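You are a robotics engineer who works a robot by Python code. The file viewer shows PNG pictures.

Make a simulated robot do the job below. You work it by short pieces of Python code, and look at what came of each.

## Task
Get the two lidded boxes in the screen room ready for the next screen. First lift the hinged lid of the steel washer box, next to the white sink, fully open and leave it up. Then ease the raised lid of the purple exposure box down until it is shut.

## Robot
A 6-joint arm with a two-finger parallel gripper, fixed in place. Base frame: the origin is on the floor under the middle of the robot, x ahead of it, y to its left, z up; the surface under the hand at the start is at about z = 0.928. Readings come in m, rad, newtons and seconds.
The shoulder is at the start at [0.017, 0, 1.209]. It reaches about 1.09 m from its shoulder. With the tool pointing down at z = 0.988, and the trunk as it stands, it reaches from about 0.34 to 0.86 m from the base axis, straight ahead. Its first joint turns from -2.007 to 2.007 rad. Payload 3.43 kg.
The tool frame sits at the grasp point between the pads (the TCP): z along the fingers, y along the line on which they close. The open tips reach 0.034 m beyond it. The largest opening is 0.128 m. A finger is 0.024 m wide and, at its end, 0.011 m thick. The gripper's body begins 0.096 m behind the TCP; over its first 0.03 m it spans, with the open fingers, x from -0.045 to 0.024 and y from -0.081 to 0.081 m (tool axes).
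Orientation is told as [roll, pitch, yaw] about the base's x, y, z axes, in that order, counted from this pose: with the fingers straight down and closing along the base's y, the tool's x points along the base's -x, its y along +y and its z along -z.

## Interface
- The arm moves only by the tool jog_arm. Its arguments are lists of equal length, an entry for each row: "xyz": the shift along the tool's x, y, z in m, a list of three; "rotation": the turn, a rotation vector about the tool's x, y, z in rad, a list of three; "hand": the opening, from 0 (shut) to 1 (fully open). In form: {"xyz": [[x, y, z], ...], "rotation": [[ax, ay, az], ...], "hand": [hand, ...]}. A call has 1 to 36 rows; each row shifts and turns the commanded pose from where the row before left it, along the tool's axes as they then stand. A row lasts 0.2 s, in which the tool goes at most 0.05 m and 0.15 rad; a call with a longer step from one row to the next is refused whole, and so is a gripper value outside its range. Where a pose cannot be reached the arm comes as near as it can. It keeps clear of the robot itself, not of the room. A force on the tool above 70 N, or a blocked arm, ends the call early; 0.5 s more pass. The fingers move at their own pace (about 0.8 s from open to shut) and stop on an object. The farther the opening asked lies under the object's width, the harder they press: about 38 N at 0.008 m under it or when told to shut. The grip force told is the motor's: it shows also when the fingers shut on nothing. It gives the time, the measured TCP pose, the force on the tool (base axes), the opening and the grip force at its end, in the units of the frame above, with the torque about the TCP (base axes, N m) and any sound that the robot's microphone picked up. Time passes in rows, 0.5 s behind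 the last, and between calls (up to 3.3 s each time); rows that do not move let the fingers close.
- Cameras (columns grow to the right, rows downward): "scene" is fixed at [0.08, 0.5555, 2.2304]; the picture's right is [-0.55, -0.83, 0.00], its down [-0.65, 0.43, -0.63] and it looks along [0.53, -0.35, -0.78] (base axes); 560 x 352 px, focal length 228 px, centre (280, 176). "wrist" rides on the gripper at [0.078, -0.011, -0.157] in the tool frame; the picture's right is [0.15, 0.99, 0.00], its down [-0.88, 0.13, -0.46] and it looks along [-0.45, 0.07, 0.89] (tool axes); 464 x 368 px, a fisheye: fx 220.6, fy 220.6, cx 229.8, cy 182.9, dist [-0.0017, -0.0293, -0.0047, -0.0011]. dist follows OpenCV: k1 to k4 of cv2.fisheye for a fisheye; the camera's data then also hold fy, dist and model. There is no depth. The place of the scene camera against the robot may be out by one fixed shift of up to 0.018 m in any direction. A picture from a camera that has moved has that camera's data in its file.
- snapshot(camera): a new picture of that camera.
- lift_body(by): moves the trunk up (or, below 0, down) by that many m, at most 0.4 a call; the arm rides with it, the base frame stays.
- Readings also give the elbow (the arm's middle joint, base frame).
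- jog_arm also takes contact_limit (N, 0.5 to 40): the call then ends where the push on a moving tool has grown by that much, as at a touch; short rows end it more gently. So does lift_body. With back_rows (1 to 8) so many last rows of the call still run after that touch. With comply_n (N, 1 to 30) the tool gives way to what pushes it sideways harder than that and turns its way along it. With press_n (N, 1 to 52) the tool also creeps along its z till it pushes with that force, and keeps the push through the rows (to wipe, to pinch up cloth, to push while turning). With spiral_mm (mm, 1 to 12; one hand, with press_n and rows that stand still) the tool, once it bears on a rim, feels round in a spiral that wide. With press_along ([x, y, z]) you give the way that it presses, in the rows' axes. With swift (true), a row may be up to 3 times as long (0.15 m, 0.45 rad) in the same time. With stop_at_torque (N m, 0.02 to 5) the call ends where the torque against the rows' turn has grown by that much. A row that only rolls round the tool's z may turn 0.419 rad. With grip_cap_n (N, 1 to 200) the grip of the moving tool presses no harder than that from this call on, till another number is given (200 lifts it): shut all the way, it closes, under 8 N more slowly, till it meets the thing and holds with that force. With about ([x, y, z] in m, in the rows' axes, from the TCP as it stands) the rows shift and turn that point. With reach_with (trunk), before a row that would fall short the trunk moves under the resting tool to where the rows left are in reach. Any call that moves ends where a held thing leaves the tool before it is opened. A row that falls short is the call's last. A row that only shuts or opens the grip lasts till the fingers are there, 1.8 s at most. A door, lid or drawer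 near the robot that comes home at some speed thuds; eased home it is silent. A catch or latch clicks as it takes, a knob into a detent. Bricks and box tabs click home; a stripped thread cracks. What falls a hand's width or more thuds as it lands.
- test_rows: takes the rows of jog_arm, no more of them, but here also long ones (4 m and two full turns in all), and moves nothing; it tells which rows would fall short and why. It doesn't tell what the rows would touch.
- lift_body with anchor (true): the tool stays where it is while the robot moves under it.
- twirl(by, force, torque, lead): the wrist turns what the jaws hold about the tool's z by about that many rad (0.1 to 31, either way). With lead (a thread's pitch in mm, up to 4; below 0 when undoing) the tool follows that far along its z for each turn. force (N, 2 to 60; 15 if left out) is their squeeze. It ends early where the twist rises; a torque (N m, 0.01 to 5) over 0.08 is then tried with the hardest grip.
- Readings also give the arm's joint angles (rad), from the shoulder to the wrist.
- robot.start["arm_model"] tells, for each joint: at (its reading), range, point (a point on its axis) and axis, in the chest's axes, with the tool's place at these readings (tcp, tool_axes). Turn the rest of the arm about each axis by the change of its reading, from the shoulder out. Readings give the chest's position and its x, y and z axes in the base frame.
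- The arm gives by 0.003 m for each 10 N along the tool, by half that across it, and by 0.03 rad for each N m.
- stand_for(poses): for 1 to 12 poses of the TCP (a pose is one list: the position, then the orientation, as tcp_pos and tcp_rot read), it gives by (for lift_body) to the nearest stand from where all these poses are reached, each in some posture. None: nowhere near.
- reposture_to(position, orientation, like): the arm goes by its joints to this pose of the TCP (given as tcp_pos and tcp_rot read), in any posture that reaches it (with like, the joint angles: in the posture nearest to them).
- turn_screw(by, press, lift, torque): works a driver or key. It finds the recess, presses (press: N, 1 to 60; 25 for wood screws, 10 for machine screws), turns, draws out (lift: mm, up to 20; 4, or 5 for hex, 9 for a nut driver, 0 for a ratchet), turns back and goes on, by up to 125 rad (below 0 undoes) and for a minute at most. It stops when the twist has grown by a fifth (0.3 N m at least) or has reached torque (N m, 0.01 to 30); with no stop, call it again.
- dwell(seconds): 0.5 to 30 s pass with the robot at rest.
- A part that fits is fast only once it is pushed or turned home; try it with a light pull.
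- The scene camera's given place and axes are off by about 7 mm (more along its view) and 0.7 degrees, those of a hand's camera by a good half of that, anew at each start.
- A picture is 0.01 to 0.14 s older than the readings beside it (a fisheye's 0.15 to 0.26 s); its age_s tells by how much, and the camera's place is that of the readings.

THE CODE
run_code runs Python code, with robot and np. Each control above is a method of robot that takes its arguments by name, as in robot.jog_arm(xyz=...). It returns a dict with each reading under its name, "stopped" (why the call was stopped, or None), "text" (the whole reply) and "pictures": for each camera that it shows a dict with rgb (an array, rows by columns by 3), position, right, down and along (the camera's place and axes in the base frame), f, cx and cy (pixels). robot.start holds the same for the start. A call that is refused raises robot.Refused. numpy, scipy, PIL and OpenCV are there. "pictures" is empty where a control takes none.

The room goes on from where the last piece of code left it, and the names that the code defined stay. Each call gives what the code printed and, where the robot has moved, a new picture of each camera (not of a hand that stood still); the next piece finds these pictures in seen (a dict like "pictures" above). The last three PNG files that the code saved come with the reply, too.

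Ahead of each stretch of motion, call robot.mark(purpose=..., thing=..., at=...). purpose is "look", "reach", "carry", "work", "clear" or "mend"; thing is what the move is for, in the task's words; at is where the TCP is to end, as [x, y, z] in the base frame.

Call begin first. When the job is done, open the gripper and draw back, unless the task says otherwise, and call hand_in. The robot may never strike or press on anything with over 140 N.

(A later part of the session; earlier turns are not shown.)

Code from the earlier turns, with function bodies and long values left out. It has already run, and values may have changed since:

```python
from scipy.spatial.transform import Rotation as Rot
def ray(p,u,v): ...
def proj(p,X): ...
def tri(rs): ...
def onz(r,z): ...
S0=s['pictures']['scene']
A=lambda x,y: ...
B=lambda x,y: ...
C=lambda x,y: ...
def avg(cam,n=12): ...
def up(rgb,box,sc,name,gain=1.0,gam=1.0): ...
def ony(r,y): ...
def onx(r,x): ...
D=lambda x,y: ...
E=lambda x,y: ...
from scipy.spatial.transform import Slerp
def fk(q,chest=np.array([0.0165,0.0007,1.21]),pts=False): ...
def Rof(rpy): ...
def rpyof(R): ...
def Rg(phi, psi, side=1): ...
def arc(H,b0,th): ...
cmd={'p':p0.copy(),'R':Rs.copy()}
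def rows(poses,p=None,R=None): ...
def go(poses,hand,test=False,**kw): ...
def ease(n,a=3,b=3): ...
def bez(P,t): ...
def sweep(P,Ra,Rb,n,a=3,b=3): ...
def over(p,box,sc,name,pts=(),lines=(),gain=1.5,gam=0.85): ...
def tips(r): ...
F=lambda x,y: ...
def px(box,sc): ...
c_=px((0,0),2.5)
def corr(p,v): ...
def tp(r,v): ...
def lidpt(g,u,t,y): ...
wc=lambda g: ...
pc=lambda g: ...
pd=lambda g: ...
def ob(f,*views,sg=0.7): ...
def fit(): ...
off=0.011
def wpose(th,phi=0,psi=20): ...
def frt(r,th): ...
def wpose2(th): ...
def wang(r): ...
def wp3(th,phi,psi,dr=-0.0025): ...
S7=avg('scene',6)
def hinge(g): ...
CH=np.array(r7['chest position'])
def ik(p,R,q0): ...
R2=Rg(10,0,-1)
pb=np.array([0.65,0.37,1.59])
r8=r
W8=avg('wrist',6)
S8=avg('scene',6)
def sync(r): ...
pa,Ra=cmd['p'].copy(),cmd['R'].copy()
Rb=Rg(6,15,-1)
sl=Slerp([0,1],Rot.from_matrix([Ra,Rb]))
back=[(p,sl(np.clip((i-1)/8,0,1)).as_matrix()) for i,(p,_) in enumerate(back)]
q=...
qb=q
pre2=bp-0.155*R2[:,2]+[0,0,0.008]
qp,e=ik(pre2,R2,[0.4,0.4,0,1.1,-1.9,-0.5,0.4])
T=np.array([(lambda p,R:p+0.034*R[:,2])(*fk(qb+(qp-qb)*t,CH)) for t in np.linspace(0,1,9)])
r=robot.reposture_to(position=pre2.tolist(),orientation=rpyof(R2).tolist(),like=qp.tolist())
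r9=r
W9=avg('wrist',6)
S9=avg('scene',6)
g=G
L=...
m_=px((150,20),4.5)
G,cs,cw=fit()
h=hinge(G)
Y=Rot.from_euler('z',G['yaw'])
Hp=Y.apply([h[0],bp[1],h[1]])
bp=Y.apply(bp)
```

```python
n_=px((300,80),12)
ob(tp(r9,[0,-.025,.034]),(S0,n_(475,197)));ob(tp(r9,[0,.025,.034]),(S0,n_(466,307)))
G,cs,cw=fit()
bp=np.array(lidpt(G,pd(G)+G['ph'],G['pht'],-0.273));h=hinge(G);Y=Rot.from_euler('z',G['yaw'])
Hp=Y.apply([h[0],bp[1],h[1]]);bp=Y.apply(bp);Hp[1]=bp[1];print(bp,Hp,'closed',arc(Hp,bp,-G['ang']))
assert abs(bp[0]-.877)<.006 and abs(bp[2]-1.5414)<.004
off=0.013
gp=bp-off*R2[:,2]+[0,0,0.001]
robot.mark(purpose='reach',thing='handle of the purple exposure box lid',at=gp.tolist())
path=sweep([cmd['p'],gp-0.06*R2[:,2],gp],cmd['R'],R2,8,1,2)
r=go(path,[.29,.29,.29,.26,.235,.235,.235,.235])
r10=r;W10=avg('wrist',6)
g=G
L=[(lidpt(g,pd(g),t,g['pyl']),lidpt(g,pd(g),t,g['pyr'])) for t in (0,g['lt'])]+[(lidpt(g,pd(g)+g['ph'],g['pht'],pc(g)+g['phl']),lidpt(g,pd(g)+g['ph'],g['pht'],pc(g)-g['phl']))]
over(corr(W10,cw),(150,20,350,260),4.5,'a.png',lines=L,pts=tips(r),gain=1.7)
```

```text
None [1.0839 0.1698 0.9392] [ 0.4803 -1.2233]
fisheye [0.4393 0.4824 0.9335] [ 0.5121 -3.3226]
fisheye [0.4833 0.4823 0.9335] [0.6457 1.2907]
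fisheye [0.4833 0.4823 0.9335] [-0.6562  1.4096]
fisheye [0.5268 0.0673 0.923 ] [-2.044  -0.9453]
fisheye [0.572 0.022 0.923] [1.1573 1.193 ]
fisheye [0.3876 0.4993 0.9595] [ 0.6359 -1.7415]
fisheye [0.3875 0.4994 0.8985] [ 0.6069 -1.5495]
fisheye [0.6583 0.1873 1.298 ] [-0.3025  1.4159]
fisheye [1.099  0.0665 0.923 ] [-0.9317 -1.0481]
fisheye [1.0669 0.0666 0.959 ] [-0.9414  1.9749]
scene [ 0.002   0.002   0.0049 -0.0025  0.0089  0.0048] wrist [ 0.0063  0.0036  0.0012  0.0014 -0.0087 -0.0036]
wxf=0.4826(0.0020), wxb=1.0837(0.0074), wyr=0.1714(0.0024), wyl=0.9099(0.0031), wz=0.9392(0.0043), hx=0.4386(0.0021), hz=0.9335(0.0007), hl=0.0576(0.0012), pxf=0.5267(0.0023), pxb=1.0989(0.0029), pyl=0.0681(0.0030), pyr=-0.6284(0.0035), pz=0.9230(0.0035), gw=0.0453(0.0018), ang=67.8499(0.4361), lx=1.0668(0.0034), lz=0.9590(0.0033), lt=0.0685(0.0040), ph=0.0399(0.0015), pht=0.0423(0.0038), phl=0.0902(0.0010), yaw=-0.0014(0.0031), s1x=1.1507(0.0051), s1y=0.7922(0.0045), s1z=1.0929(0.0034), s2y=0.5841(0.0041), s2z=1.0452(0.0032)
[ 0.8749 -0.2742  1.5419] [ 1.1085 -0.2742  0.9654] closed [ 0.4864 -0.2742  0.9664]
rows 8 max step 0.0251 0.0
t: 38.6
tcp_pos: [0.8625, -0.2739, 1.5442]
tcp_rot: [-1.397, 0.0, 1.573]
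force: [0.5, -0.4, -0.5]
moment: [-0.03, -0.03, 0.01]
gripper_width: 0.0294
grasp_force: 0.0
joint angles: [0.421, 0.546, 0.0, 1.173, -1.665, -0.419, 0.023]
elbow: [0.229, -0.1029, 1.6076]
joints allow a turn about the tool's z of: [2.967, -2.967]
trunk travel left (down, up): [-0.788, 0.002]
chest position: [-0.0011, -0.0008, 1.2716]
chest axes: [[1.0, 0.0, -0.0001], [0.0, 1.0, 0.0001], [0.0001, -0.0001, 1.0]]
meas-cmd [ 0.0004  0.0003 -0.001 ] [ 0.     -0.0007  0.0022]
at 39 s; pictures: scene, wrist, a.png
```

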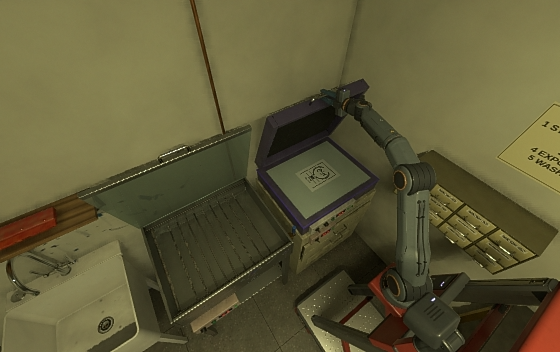

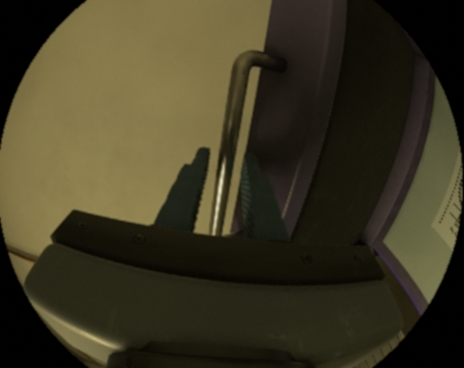

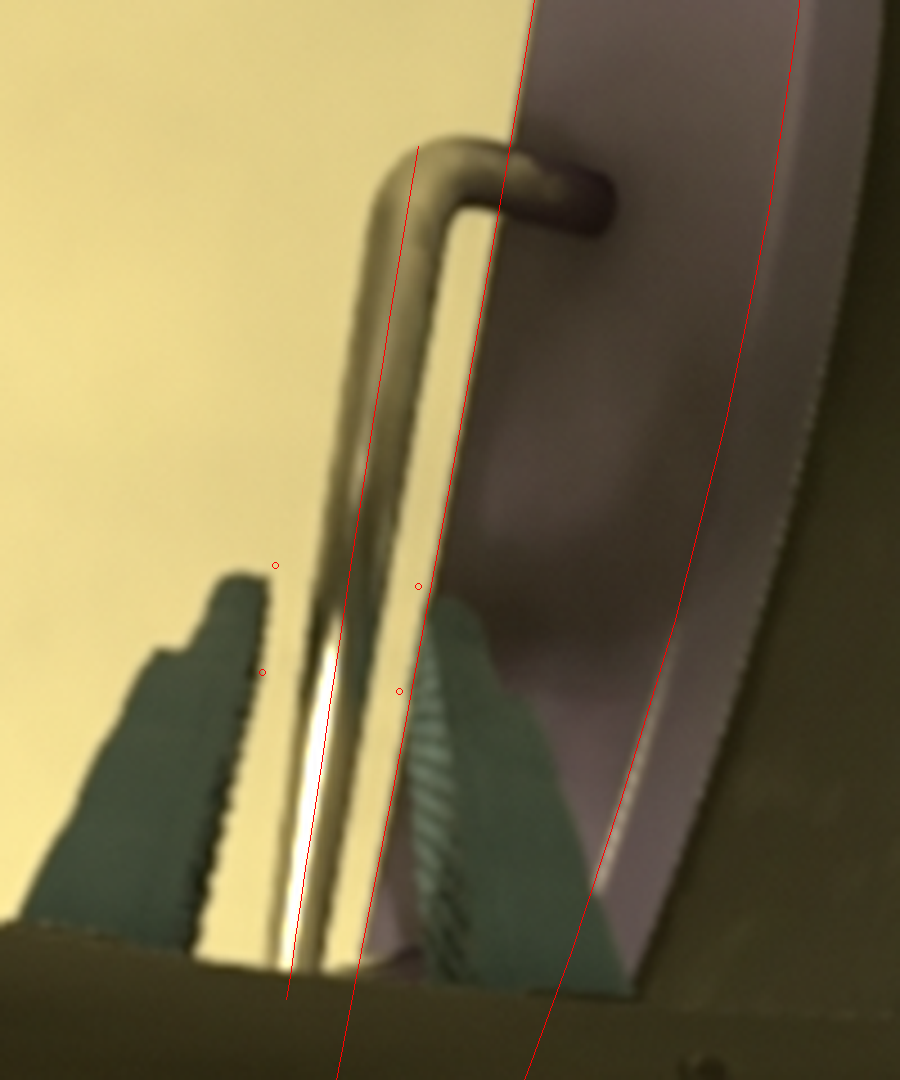

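```python
A0=G['ang'];bcp=cmd['p']+off*R2[:,2];Hc=Hp+(bcp-bp)
def ppose(a,d=np.zeros(3)): return arc(Hc,bcp,a-A0)-off*R2[:,2]+d,R2
robot.mark(purpose='work',thing='lid of the purple exposure box',at=ppose(34)[0].tolist())
r=go([(cmd['p'],cmd['R'])],0,grip_cap_n=28)
assert 0.008<r['gripper_width']<0.02
r=go([ppose(A0+(34-A0)*t) for t in ease(20,4,2)],0);frt(r,34)
r11=r;W11=avg('wrist',6);S11=avg('scene',6)
def lidlines(a):
    return [tuple(arc(np.array([Hp[0],x[1],Hp[2]]),np.array(x),a-A0) for x in l) for l in L]
over(corr(W11,cw),(150,20,350,260),4.5,'a.png',lines=lidlines(34),pts=tips(r),gain=1.7)
```

```text
rows 1 max step 0.0 0.0
t: 40.2
tcp_pos: [0.8619, -0.2754, 1.5442]
tcp_rot: [-1.396, -0.007, 1.575]
force: [-1.3, 1.4, 0.2]
mean force: [-0.75, 0.32, 0.05]
moment: [0.14, 0.12, 0.03]
gripper_width: 0.0138
grasp_force: 23.7
joint angles: [0.421, 0.546, 0.0, 1.175, -1.665, -0.419, 0.03]
elbow: [0.229, -0.1029, 1.6076]
joints allow a turn about the tool's z of: [2.967, -2.967]
trunk travel left (down, up): [-0.788, 0.002]
chest position: [-0.001, -0.0008, 1.2716]
chest axes: [[1.0, 0.0, -0.0001], [0.0, 1.0, 0.0001], [0.0001, -0.0001, 1.0]]
meas-cmd [-0.0002 -0.0012 -0.001 ] [0.007  0.0003 0.0042]
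rows 20 max step 0.0216 0.0
t: 44.5
tcp_pos: [0.5832, -0.2748, 1.3202]
tcp_rot: [-1.405, -0.005, 1.574]
force: [2.7, 1.3, 2.8]
moment: [0.08, -0.19, 0.12]
gripper_width: 0.0139
grasp_force: 24.0
joint angles: [0.686, 0.255, 0.0, 2.229, -0.897, -0.932, -1.061]
elbow: [0.1113, -0.0923, 1.6696]
joints allow a turn about the tool's z of: [4.014, -1.92]
trunk travel left (down, up): [-0.788, 0.002]
chest position: [-0.0011, -0.0006, 1.2716]
chest axes: [[1.0, 0.0, 0.0], [0.0, 1.0, -0.0001], [0.0, 0.0001, 1.0]]
meas-cmd [ 0.0027 -0.0006  0.0029] [ 0.005  -0.0087  0.0032]
radial(out) -0.7 tangent(open) 3.8
at 45 s; pictures: scene, wrist, a.png
```

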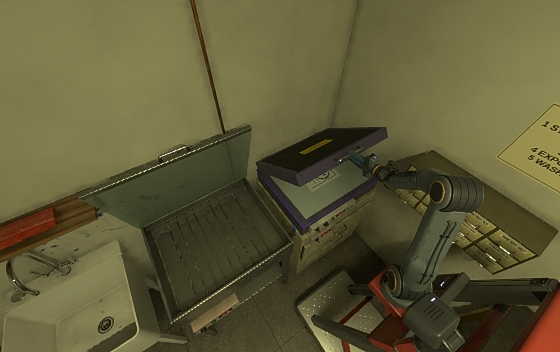

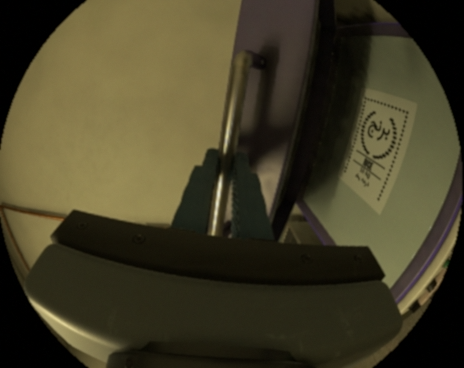

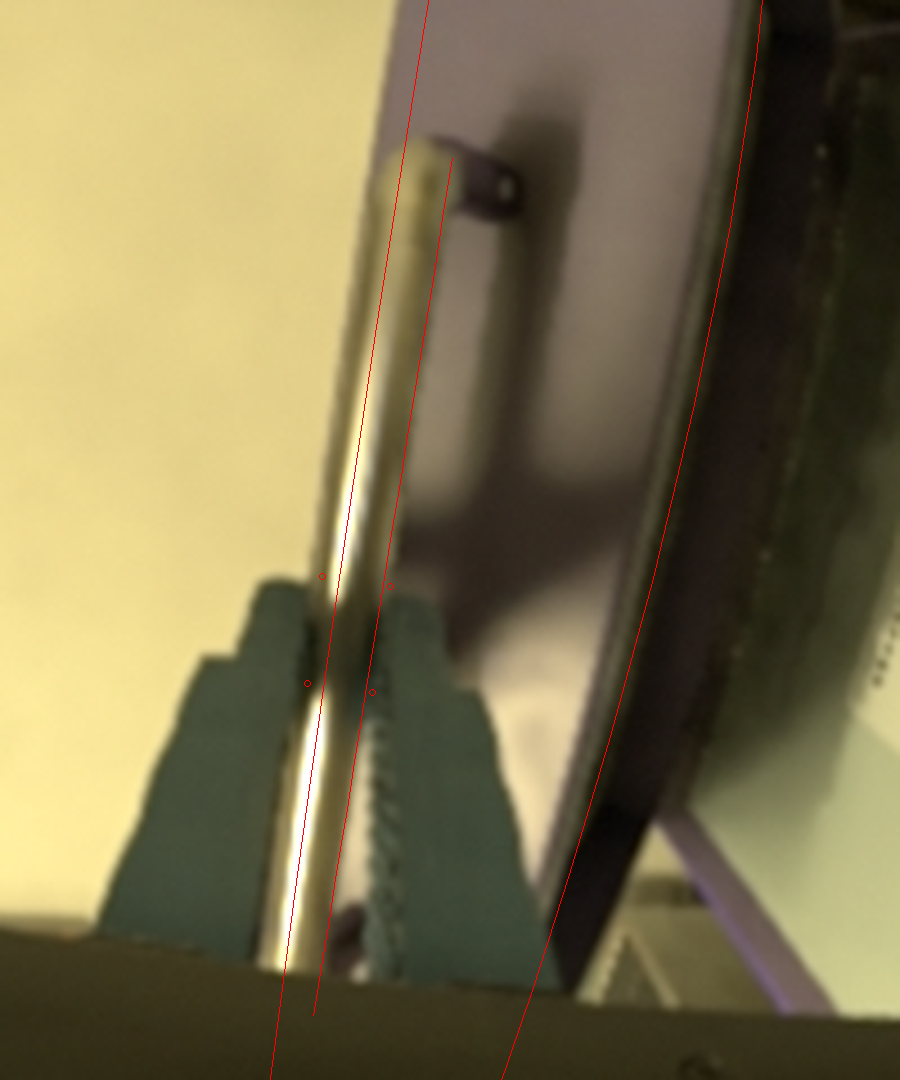

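```python
def pang(r):
    b=tp(r,[0,0,off])-Hp;b0=bp-Hp
    return A0+np.degrees(np.arctan2(b[2],-b[0])-np.arctan2(b0[2],-b0[0]))
robot.mark(purpose='work',thing='lid of the purple exposure box',at=ppose(0)[0].tolist())
r=go([ppose(34+(3-34)*t) for t in ease(20,2,6)],0);print(pang(r));frt(r,3)
r12=r
if r['stopped'] is None and np.linalg.norm(r['force'])<25:
    r=go([ppose(a) for a in np.arange(2.7,-2.2,-0.3)],0,contact_limit=15);print(pang(r));frt(r,0)
r13=r;W13=avg('wrist',6);S13=avg('scene',6)
up(W13['rgb'],(130,0,380,260),4,'a.png',1.9,0.8)
up(S13['rgb'],(240,120,400,260),6,'b.png',1.7,0.8)
```

```text
rows 20 max step 0.021 0.0
t: 48.9
tcp_pos: [0.4752, -0.2745, 1.0049]
tcp_rot: [-1.407, 0.0, 1.573]
force: [-1.5, 0.8, 4.5]
moment: [-0.06, -0.22, -0.02]
gripper_width: 0.0138
grasp_force: 23.9
joint angles: [0.876, 0.993, 0.0, 2.285, -0.866, -1.492, -1.676]
elbow: [0.236, -0.2864, 1.4687]
joints allow a turn about the tool's z of: [4.538, -1.222]
trunk travel left (down, up): [-0.788, 0.002]
chest position: [-0.0011, 0.0002, 1.2725]
chest axes: [[1.0, 0.0, 0.0002], [0.0, 1.0, 0.0], [-0.0002, 0.0, 1.0]]
meas-cmd [ 0.0007 -0.0003  0.0027] [ 0.     -0.0107  0.0022]
3.358783775229952
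radial(out) 1.7 tangent(open) 4.4
rows 17 max step 0.0033 0.0
t: 52.2
tcp_pos: [0.4742, -0.2759, 0.9676]
tcp_rot: [-1.405, 0.001, 1.575]
force: [-0.8, 0.6, 0.2]
moment: [0.07, -0.07, -0.05]
gripper_width: 0.0138
grasp_force: 23.6
joint angles: [0.88, 1.093, 0.0, 2.227, -0.869, -1.518, -1.709]
elbow: [0.2474, -0.3005, 1.4321]
joints allow a turn about the tool's z of: [4.712, -1.222]
trunk travel left (down, up): [-0.788, 0.002]
chest position: [-0.0008, 0.0001, 1.2724]
chest axes: [[1.0, 0.0, 0.0], [0.0, 1.0, 0.0], [0.0, 0.0, 1.0]]
stopped in row 14: the force on the tool changed by as much as was asked; the commanded pose now lies on the row's line, as far along as the tool got
meas-cmd [0. 0. 0.] [0. 0. 0.]
-0.0838301272651023
radial(out) 0.8 tangent(open) 0.2
at 52 s; pictures: scene, wrist, a.png, b.png
```

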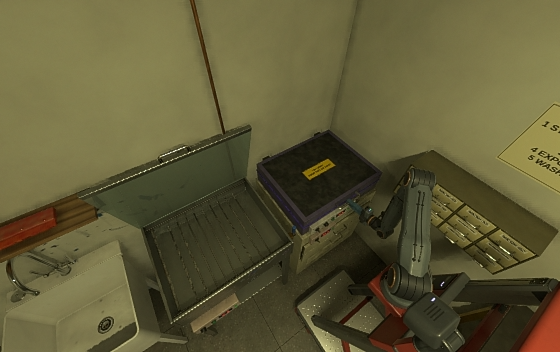

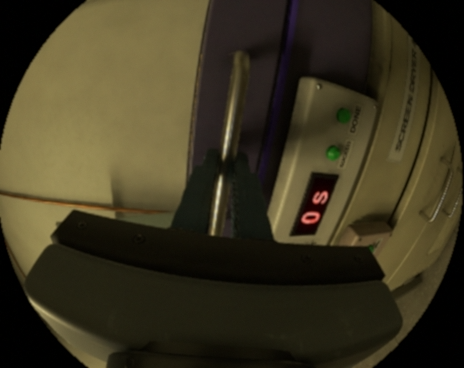

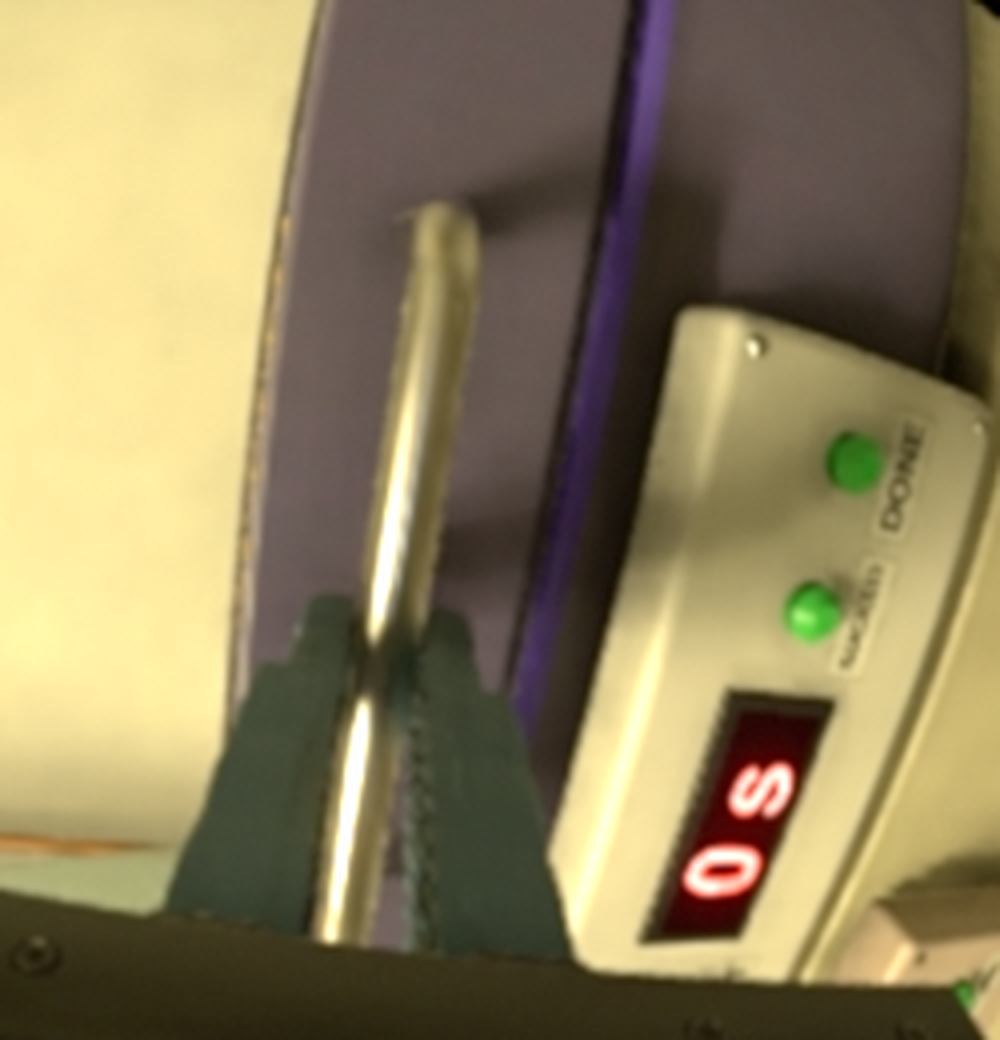

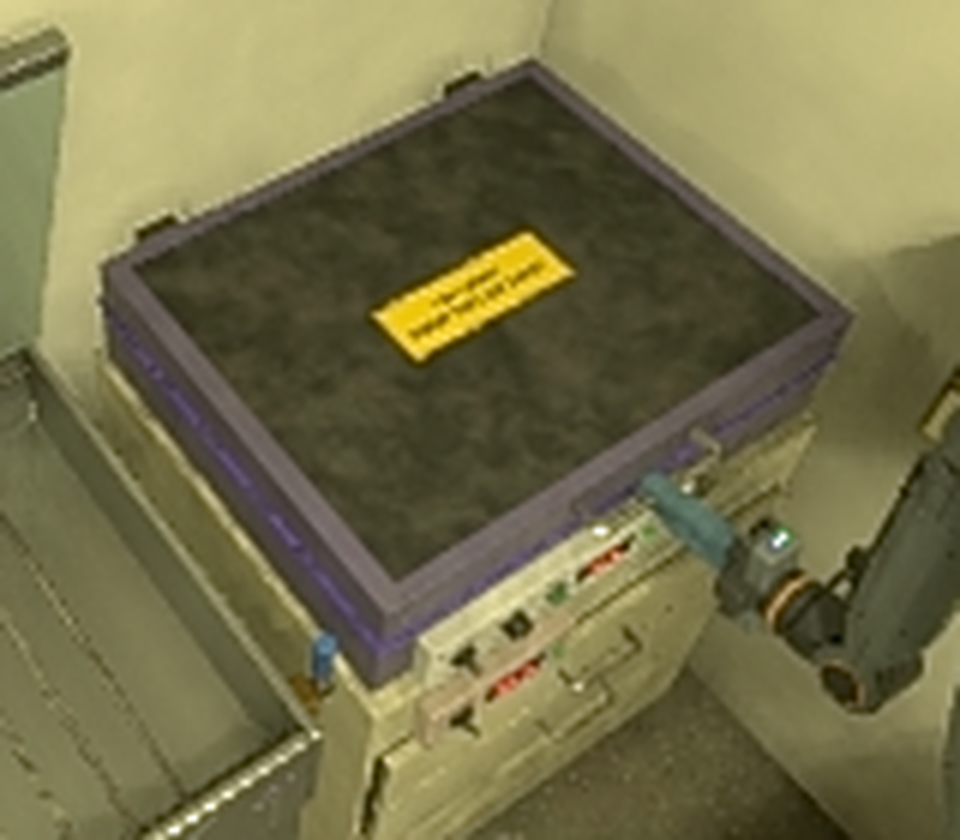

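```python
sync(r13);pa,Ra=cmd['p'].copy(),cmd['R'].copy()
pe=pa-0.10*Ra[:,2]+[0,0,0.05]
path=[(pa,Ra)]+sweep([pa,pa-0.08*Ra[:,2],pe],Ra,Ra,6,1,2)
q=np.array(r13['joint angles'])
for p,R in path: q,e=ik(p,R,q);print(p,q,round(e,4))
t=go(path,0.3,test=True)
if 'every row' not in t['text']:
    pe=pa-0.10*Ra[:,2];path=[(pa,Ra)]+sweep([pa,pe],Ra,Ra,6,1,2);t=go(path,0.3,test=True)
assert 'every row' in t['text']
robot.mark(purpose='clear',thing='lid of the purple exposure box',at=pe.tolist())
r=go(path,[.35,.35,.4,.55,.75,.9,1.0])
W14=avg('wrist',6);S14=avg('scene',6)
up(W14['rgb'],(130,0,380,260),4,'a.png',1.9,0.8)
up(S14['rgb'],(60,100,460,350),3,'b.png',1.6,0.8)
up(np.concatenate([x['rgb'][115:165,150:265] for x in (S7,S14)],0),(0,0,115,100),8,'c.png',1.6,0.8)
```

```text
[ 0.4742 -0.2759  0.9676] [ 0.8837  1.0896  0.      2.2284 -0.8728 -1.5176 -1.7087] 0.0
[ 0.4574 -0.276   0.971 ] [ 0.9213  1.083   0.      2.2572 -0.9086 -1.5261 -1.7303] 0.0
[ 0.4282 -0.2761  0.9809] [ 0.9919  1.0617  0.      2.31   -0.9762 -1.5325 -1.7647] 0.0
[ 0.4048 -0.2762  0.9946] [ 1.0535  1.0281  0.      2.3585 -1.0352 -1.5282 -1.785 ] 0.0
[ 0.3873 -0.2763  1.0124] [ 1.1027  0.9806  0.      2.404  -1.0828 -1.5168 -1.7891] 0.0
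[ 0.3788 -0.2763  1.0264] [ 1.1273  0.9406  0.      2.433  -1.1071 -1.5067 -1.782 ] 0.0
[ 0.3756 -0.2763  1.0341] [ 1.1369  0.9181  0.      2.447  -1.1169 -1.501  -1.7753] 0.0
rows 7 max step 0.0308 0.0
every row is in reach
rows 7 max step 0.0308 0.0
t: 54.4
tcp_pos: [0.3773, -0.2752, 1.0358]
tcp_rot: [-1.392, -0.003, 1.573]
force: [0.2, 0.2, 0.0]
moment: [0.0, -0.02, -0.03]
gripper_width: 0.1281
grasp_force: 0.0
joint angles: [1.126, 0.906, 0.0, 2.456, -1.103, -1.489, -1.766]
elbow: [0.1537, -0.3211, 1.5019]
joints allow a turn about the tool's z of: [4.712, -1.222]
trunk travel left (down, up): [-0.788, 0.002]
chest position: [-0.0008, 0.0001, 1.2725]
chest axes: [[1.0, 0.0, 0.0], [0.0, 1.0, 0.0001], [0.0, -0.0001, 1.0]]
meas-cmd [0.0017 0.0011 0.0017] [ 0.004  0.013 -0.002]
at 54 s; pictures: scene, wrist, a.png, b.png, c.png
```

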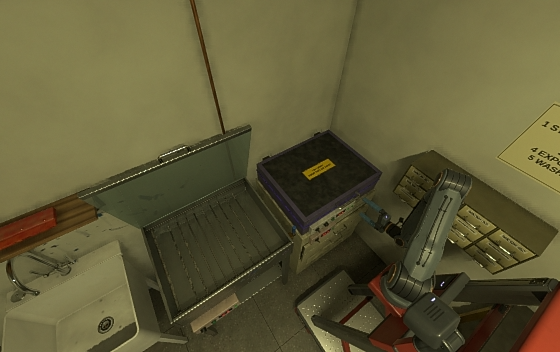

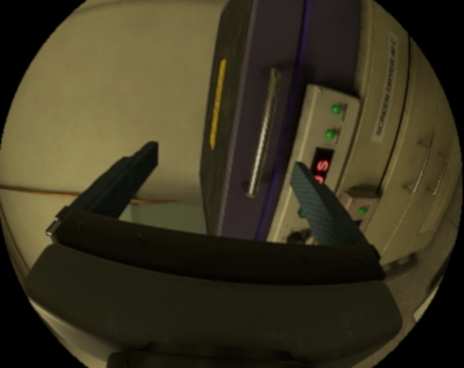

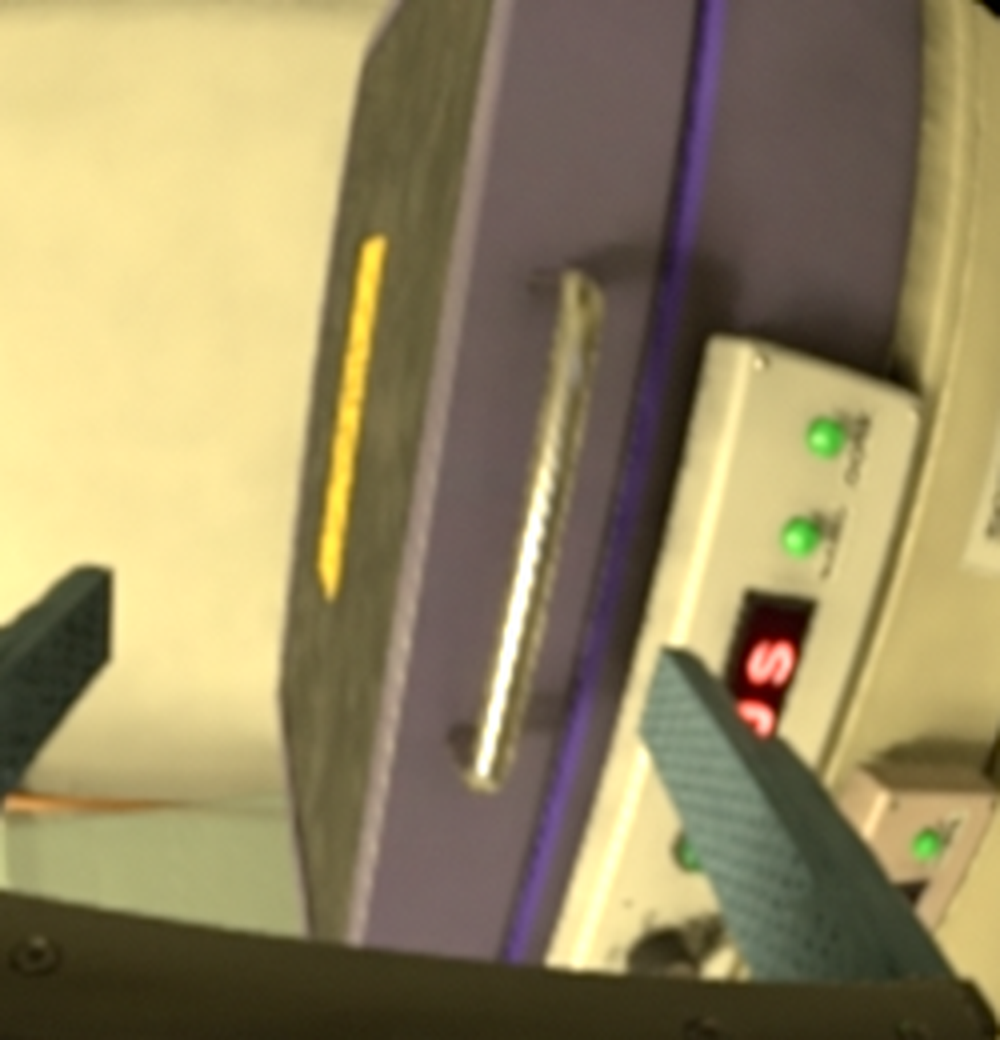

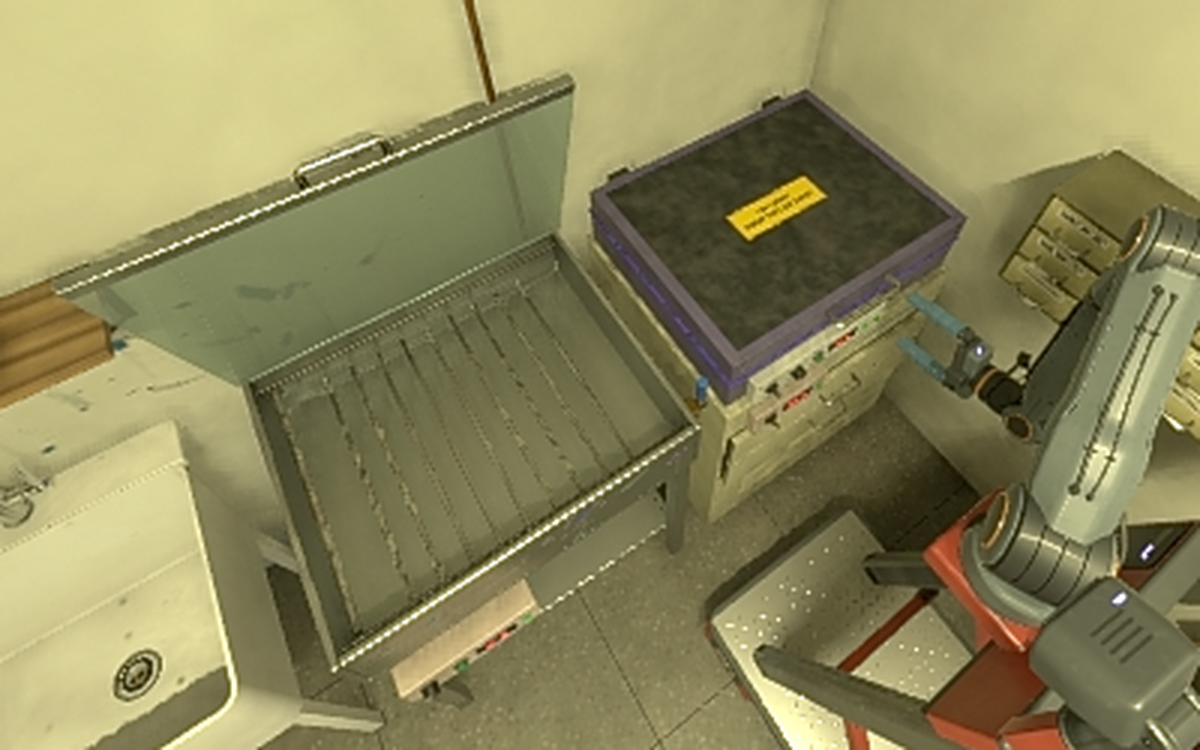

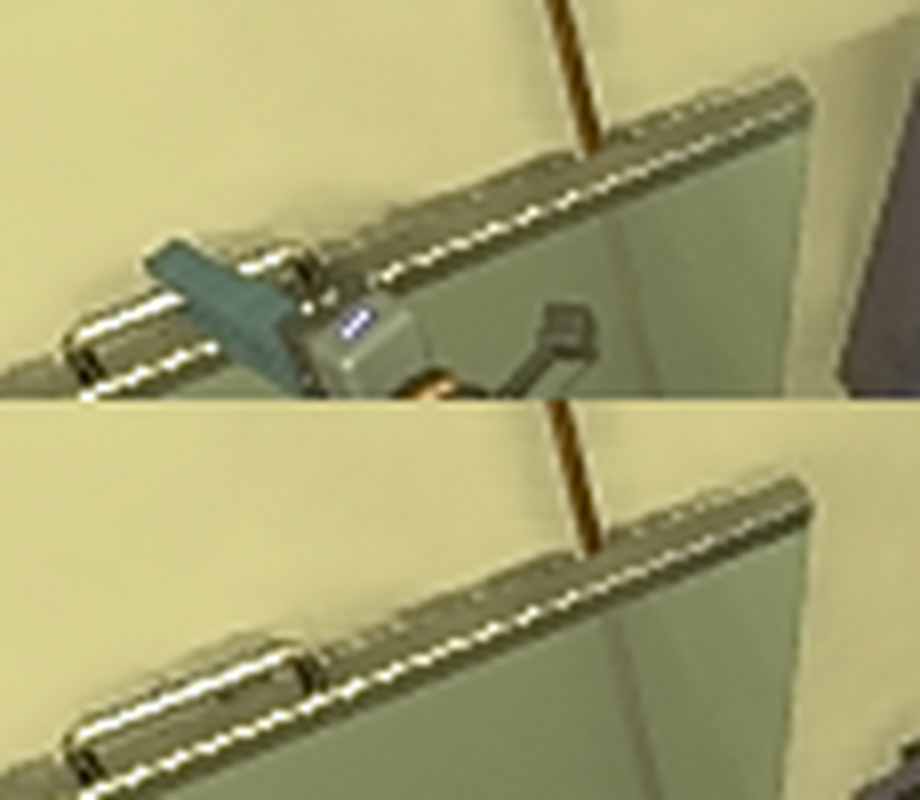

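Request:
hand_in()

```text
Handed in.
```

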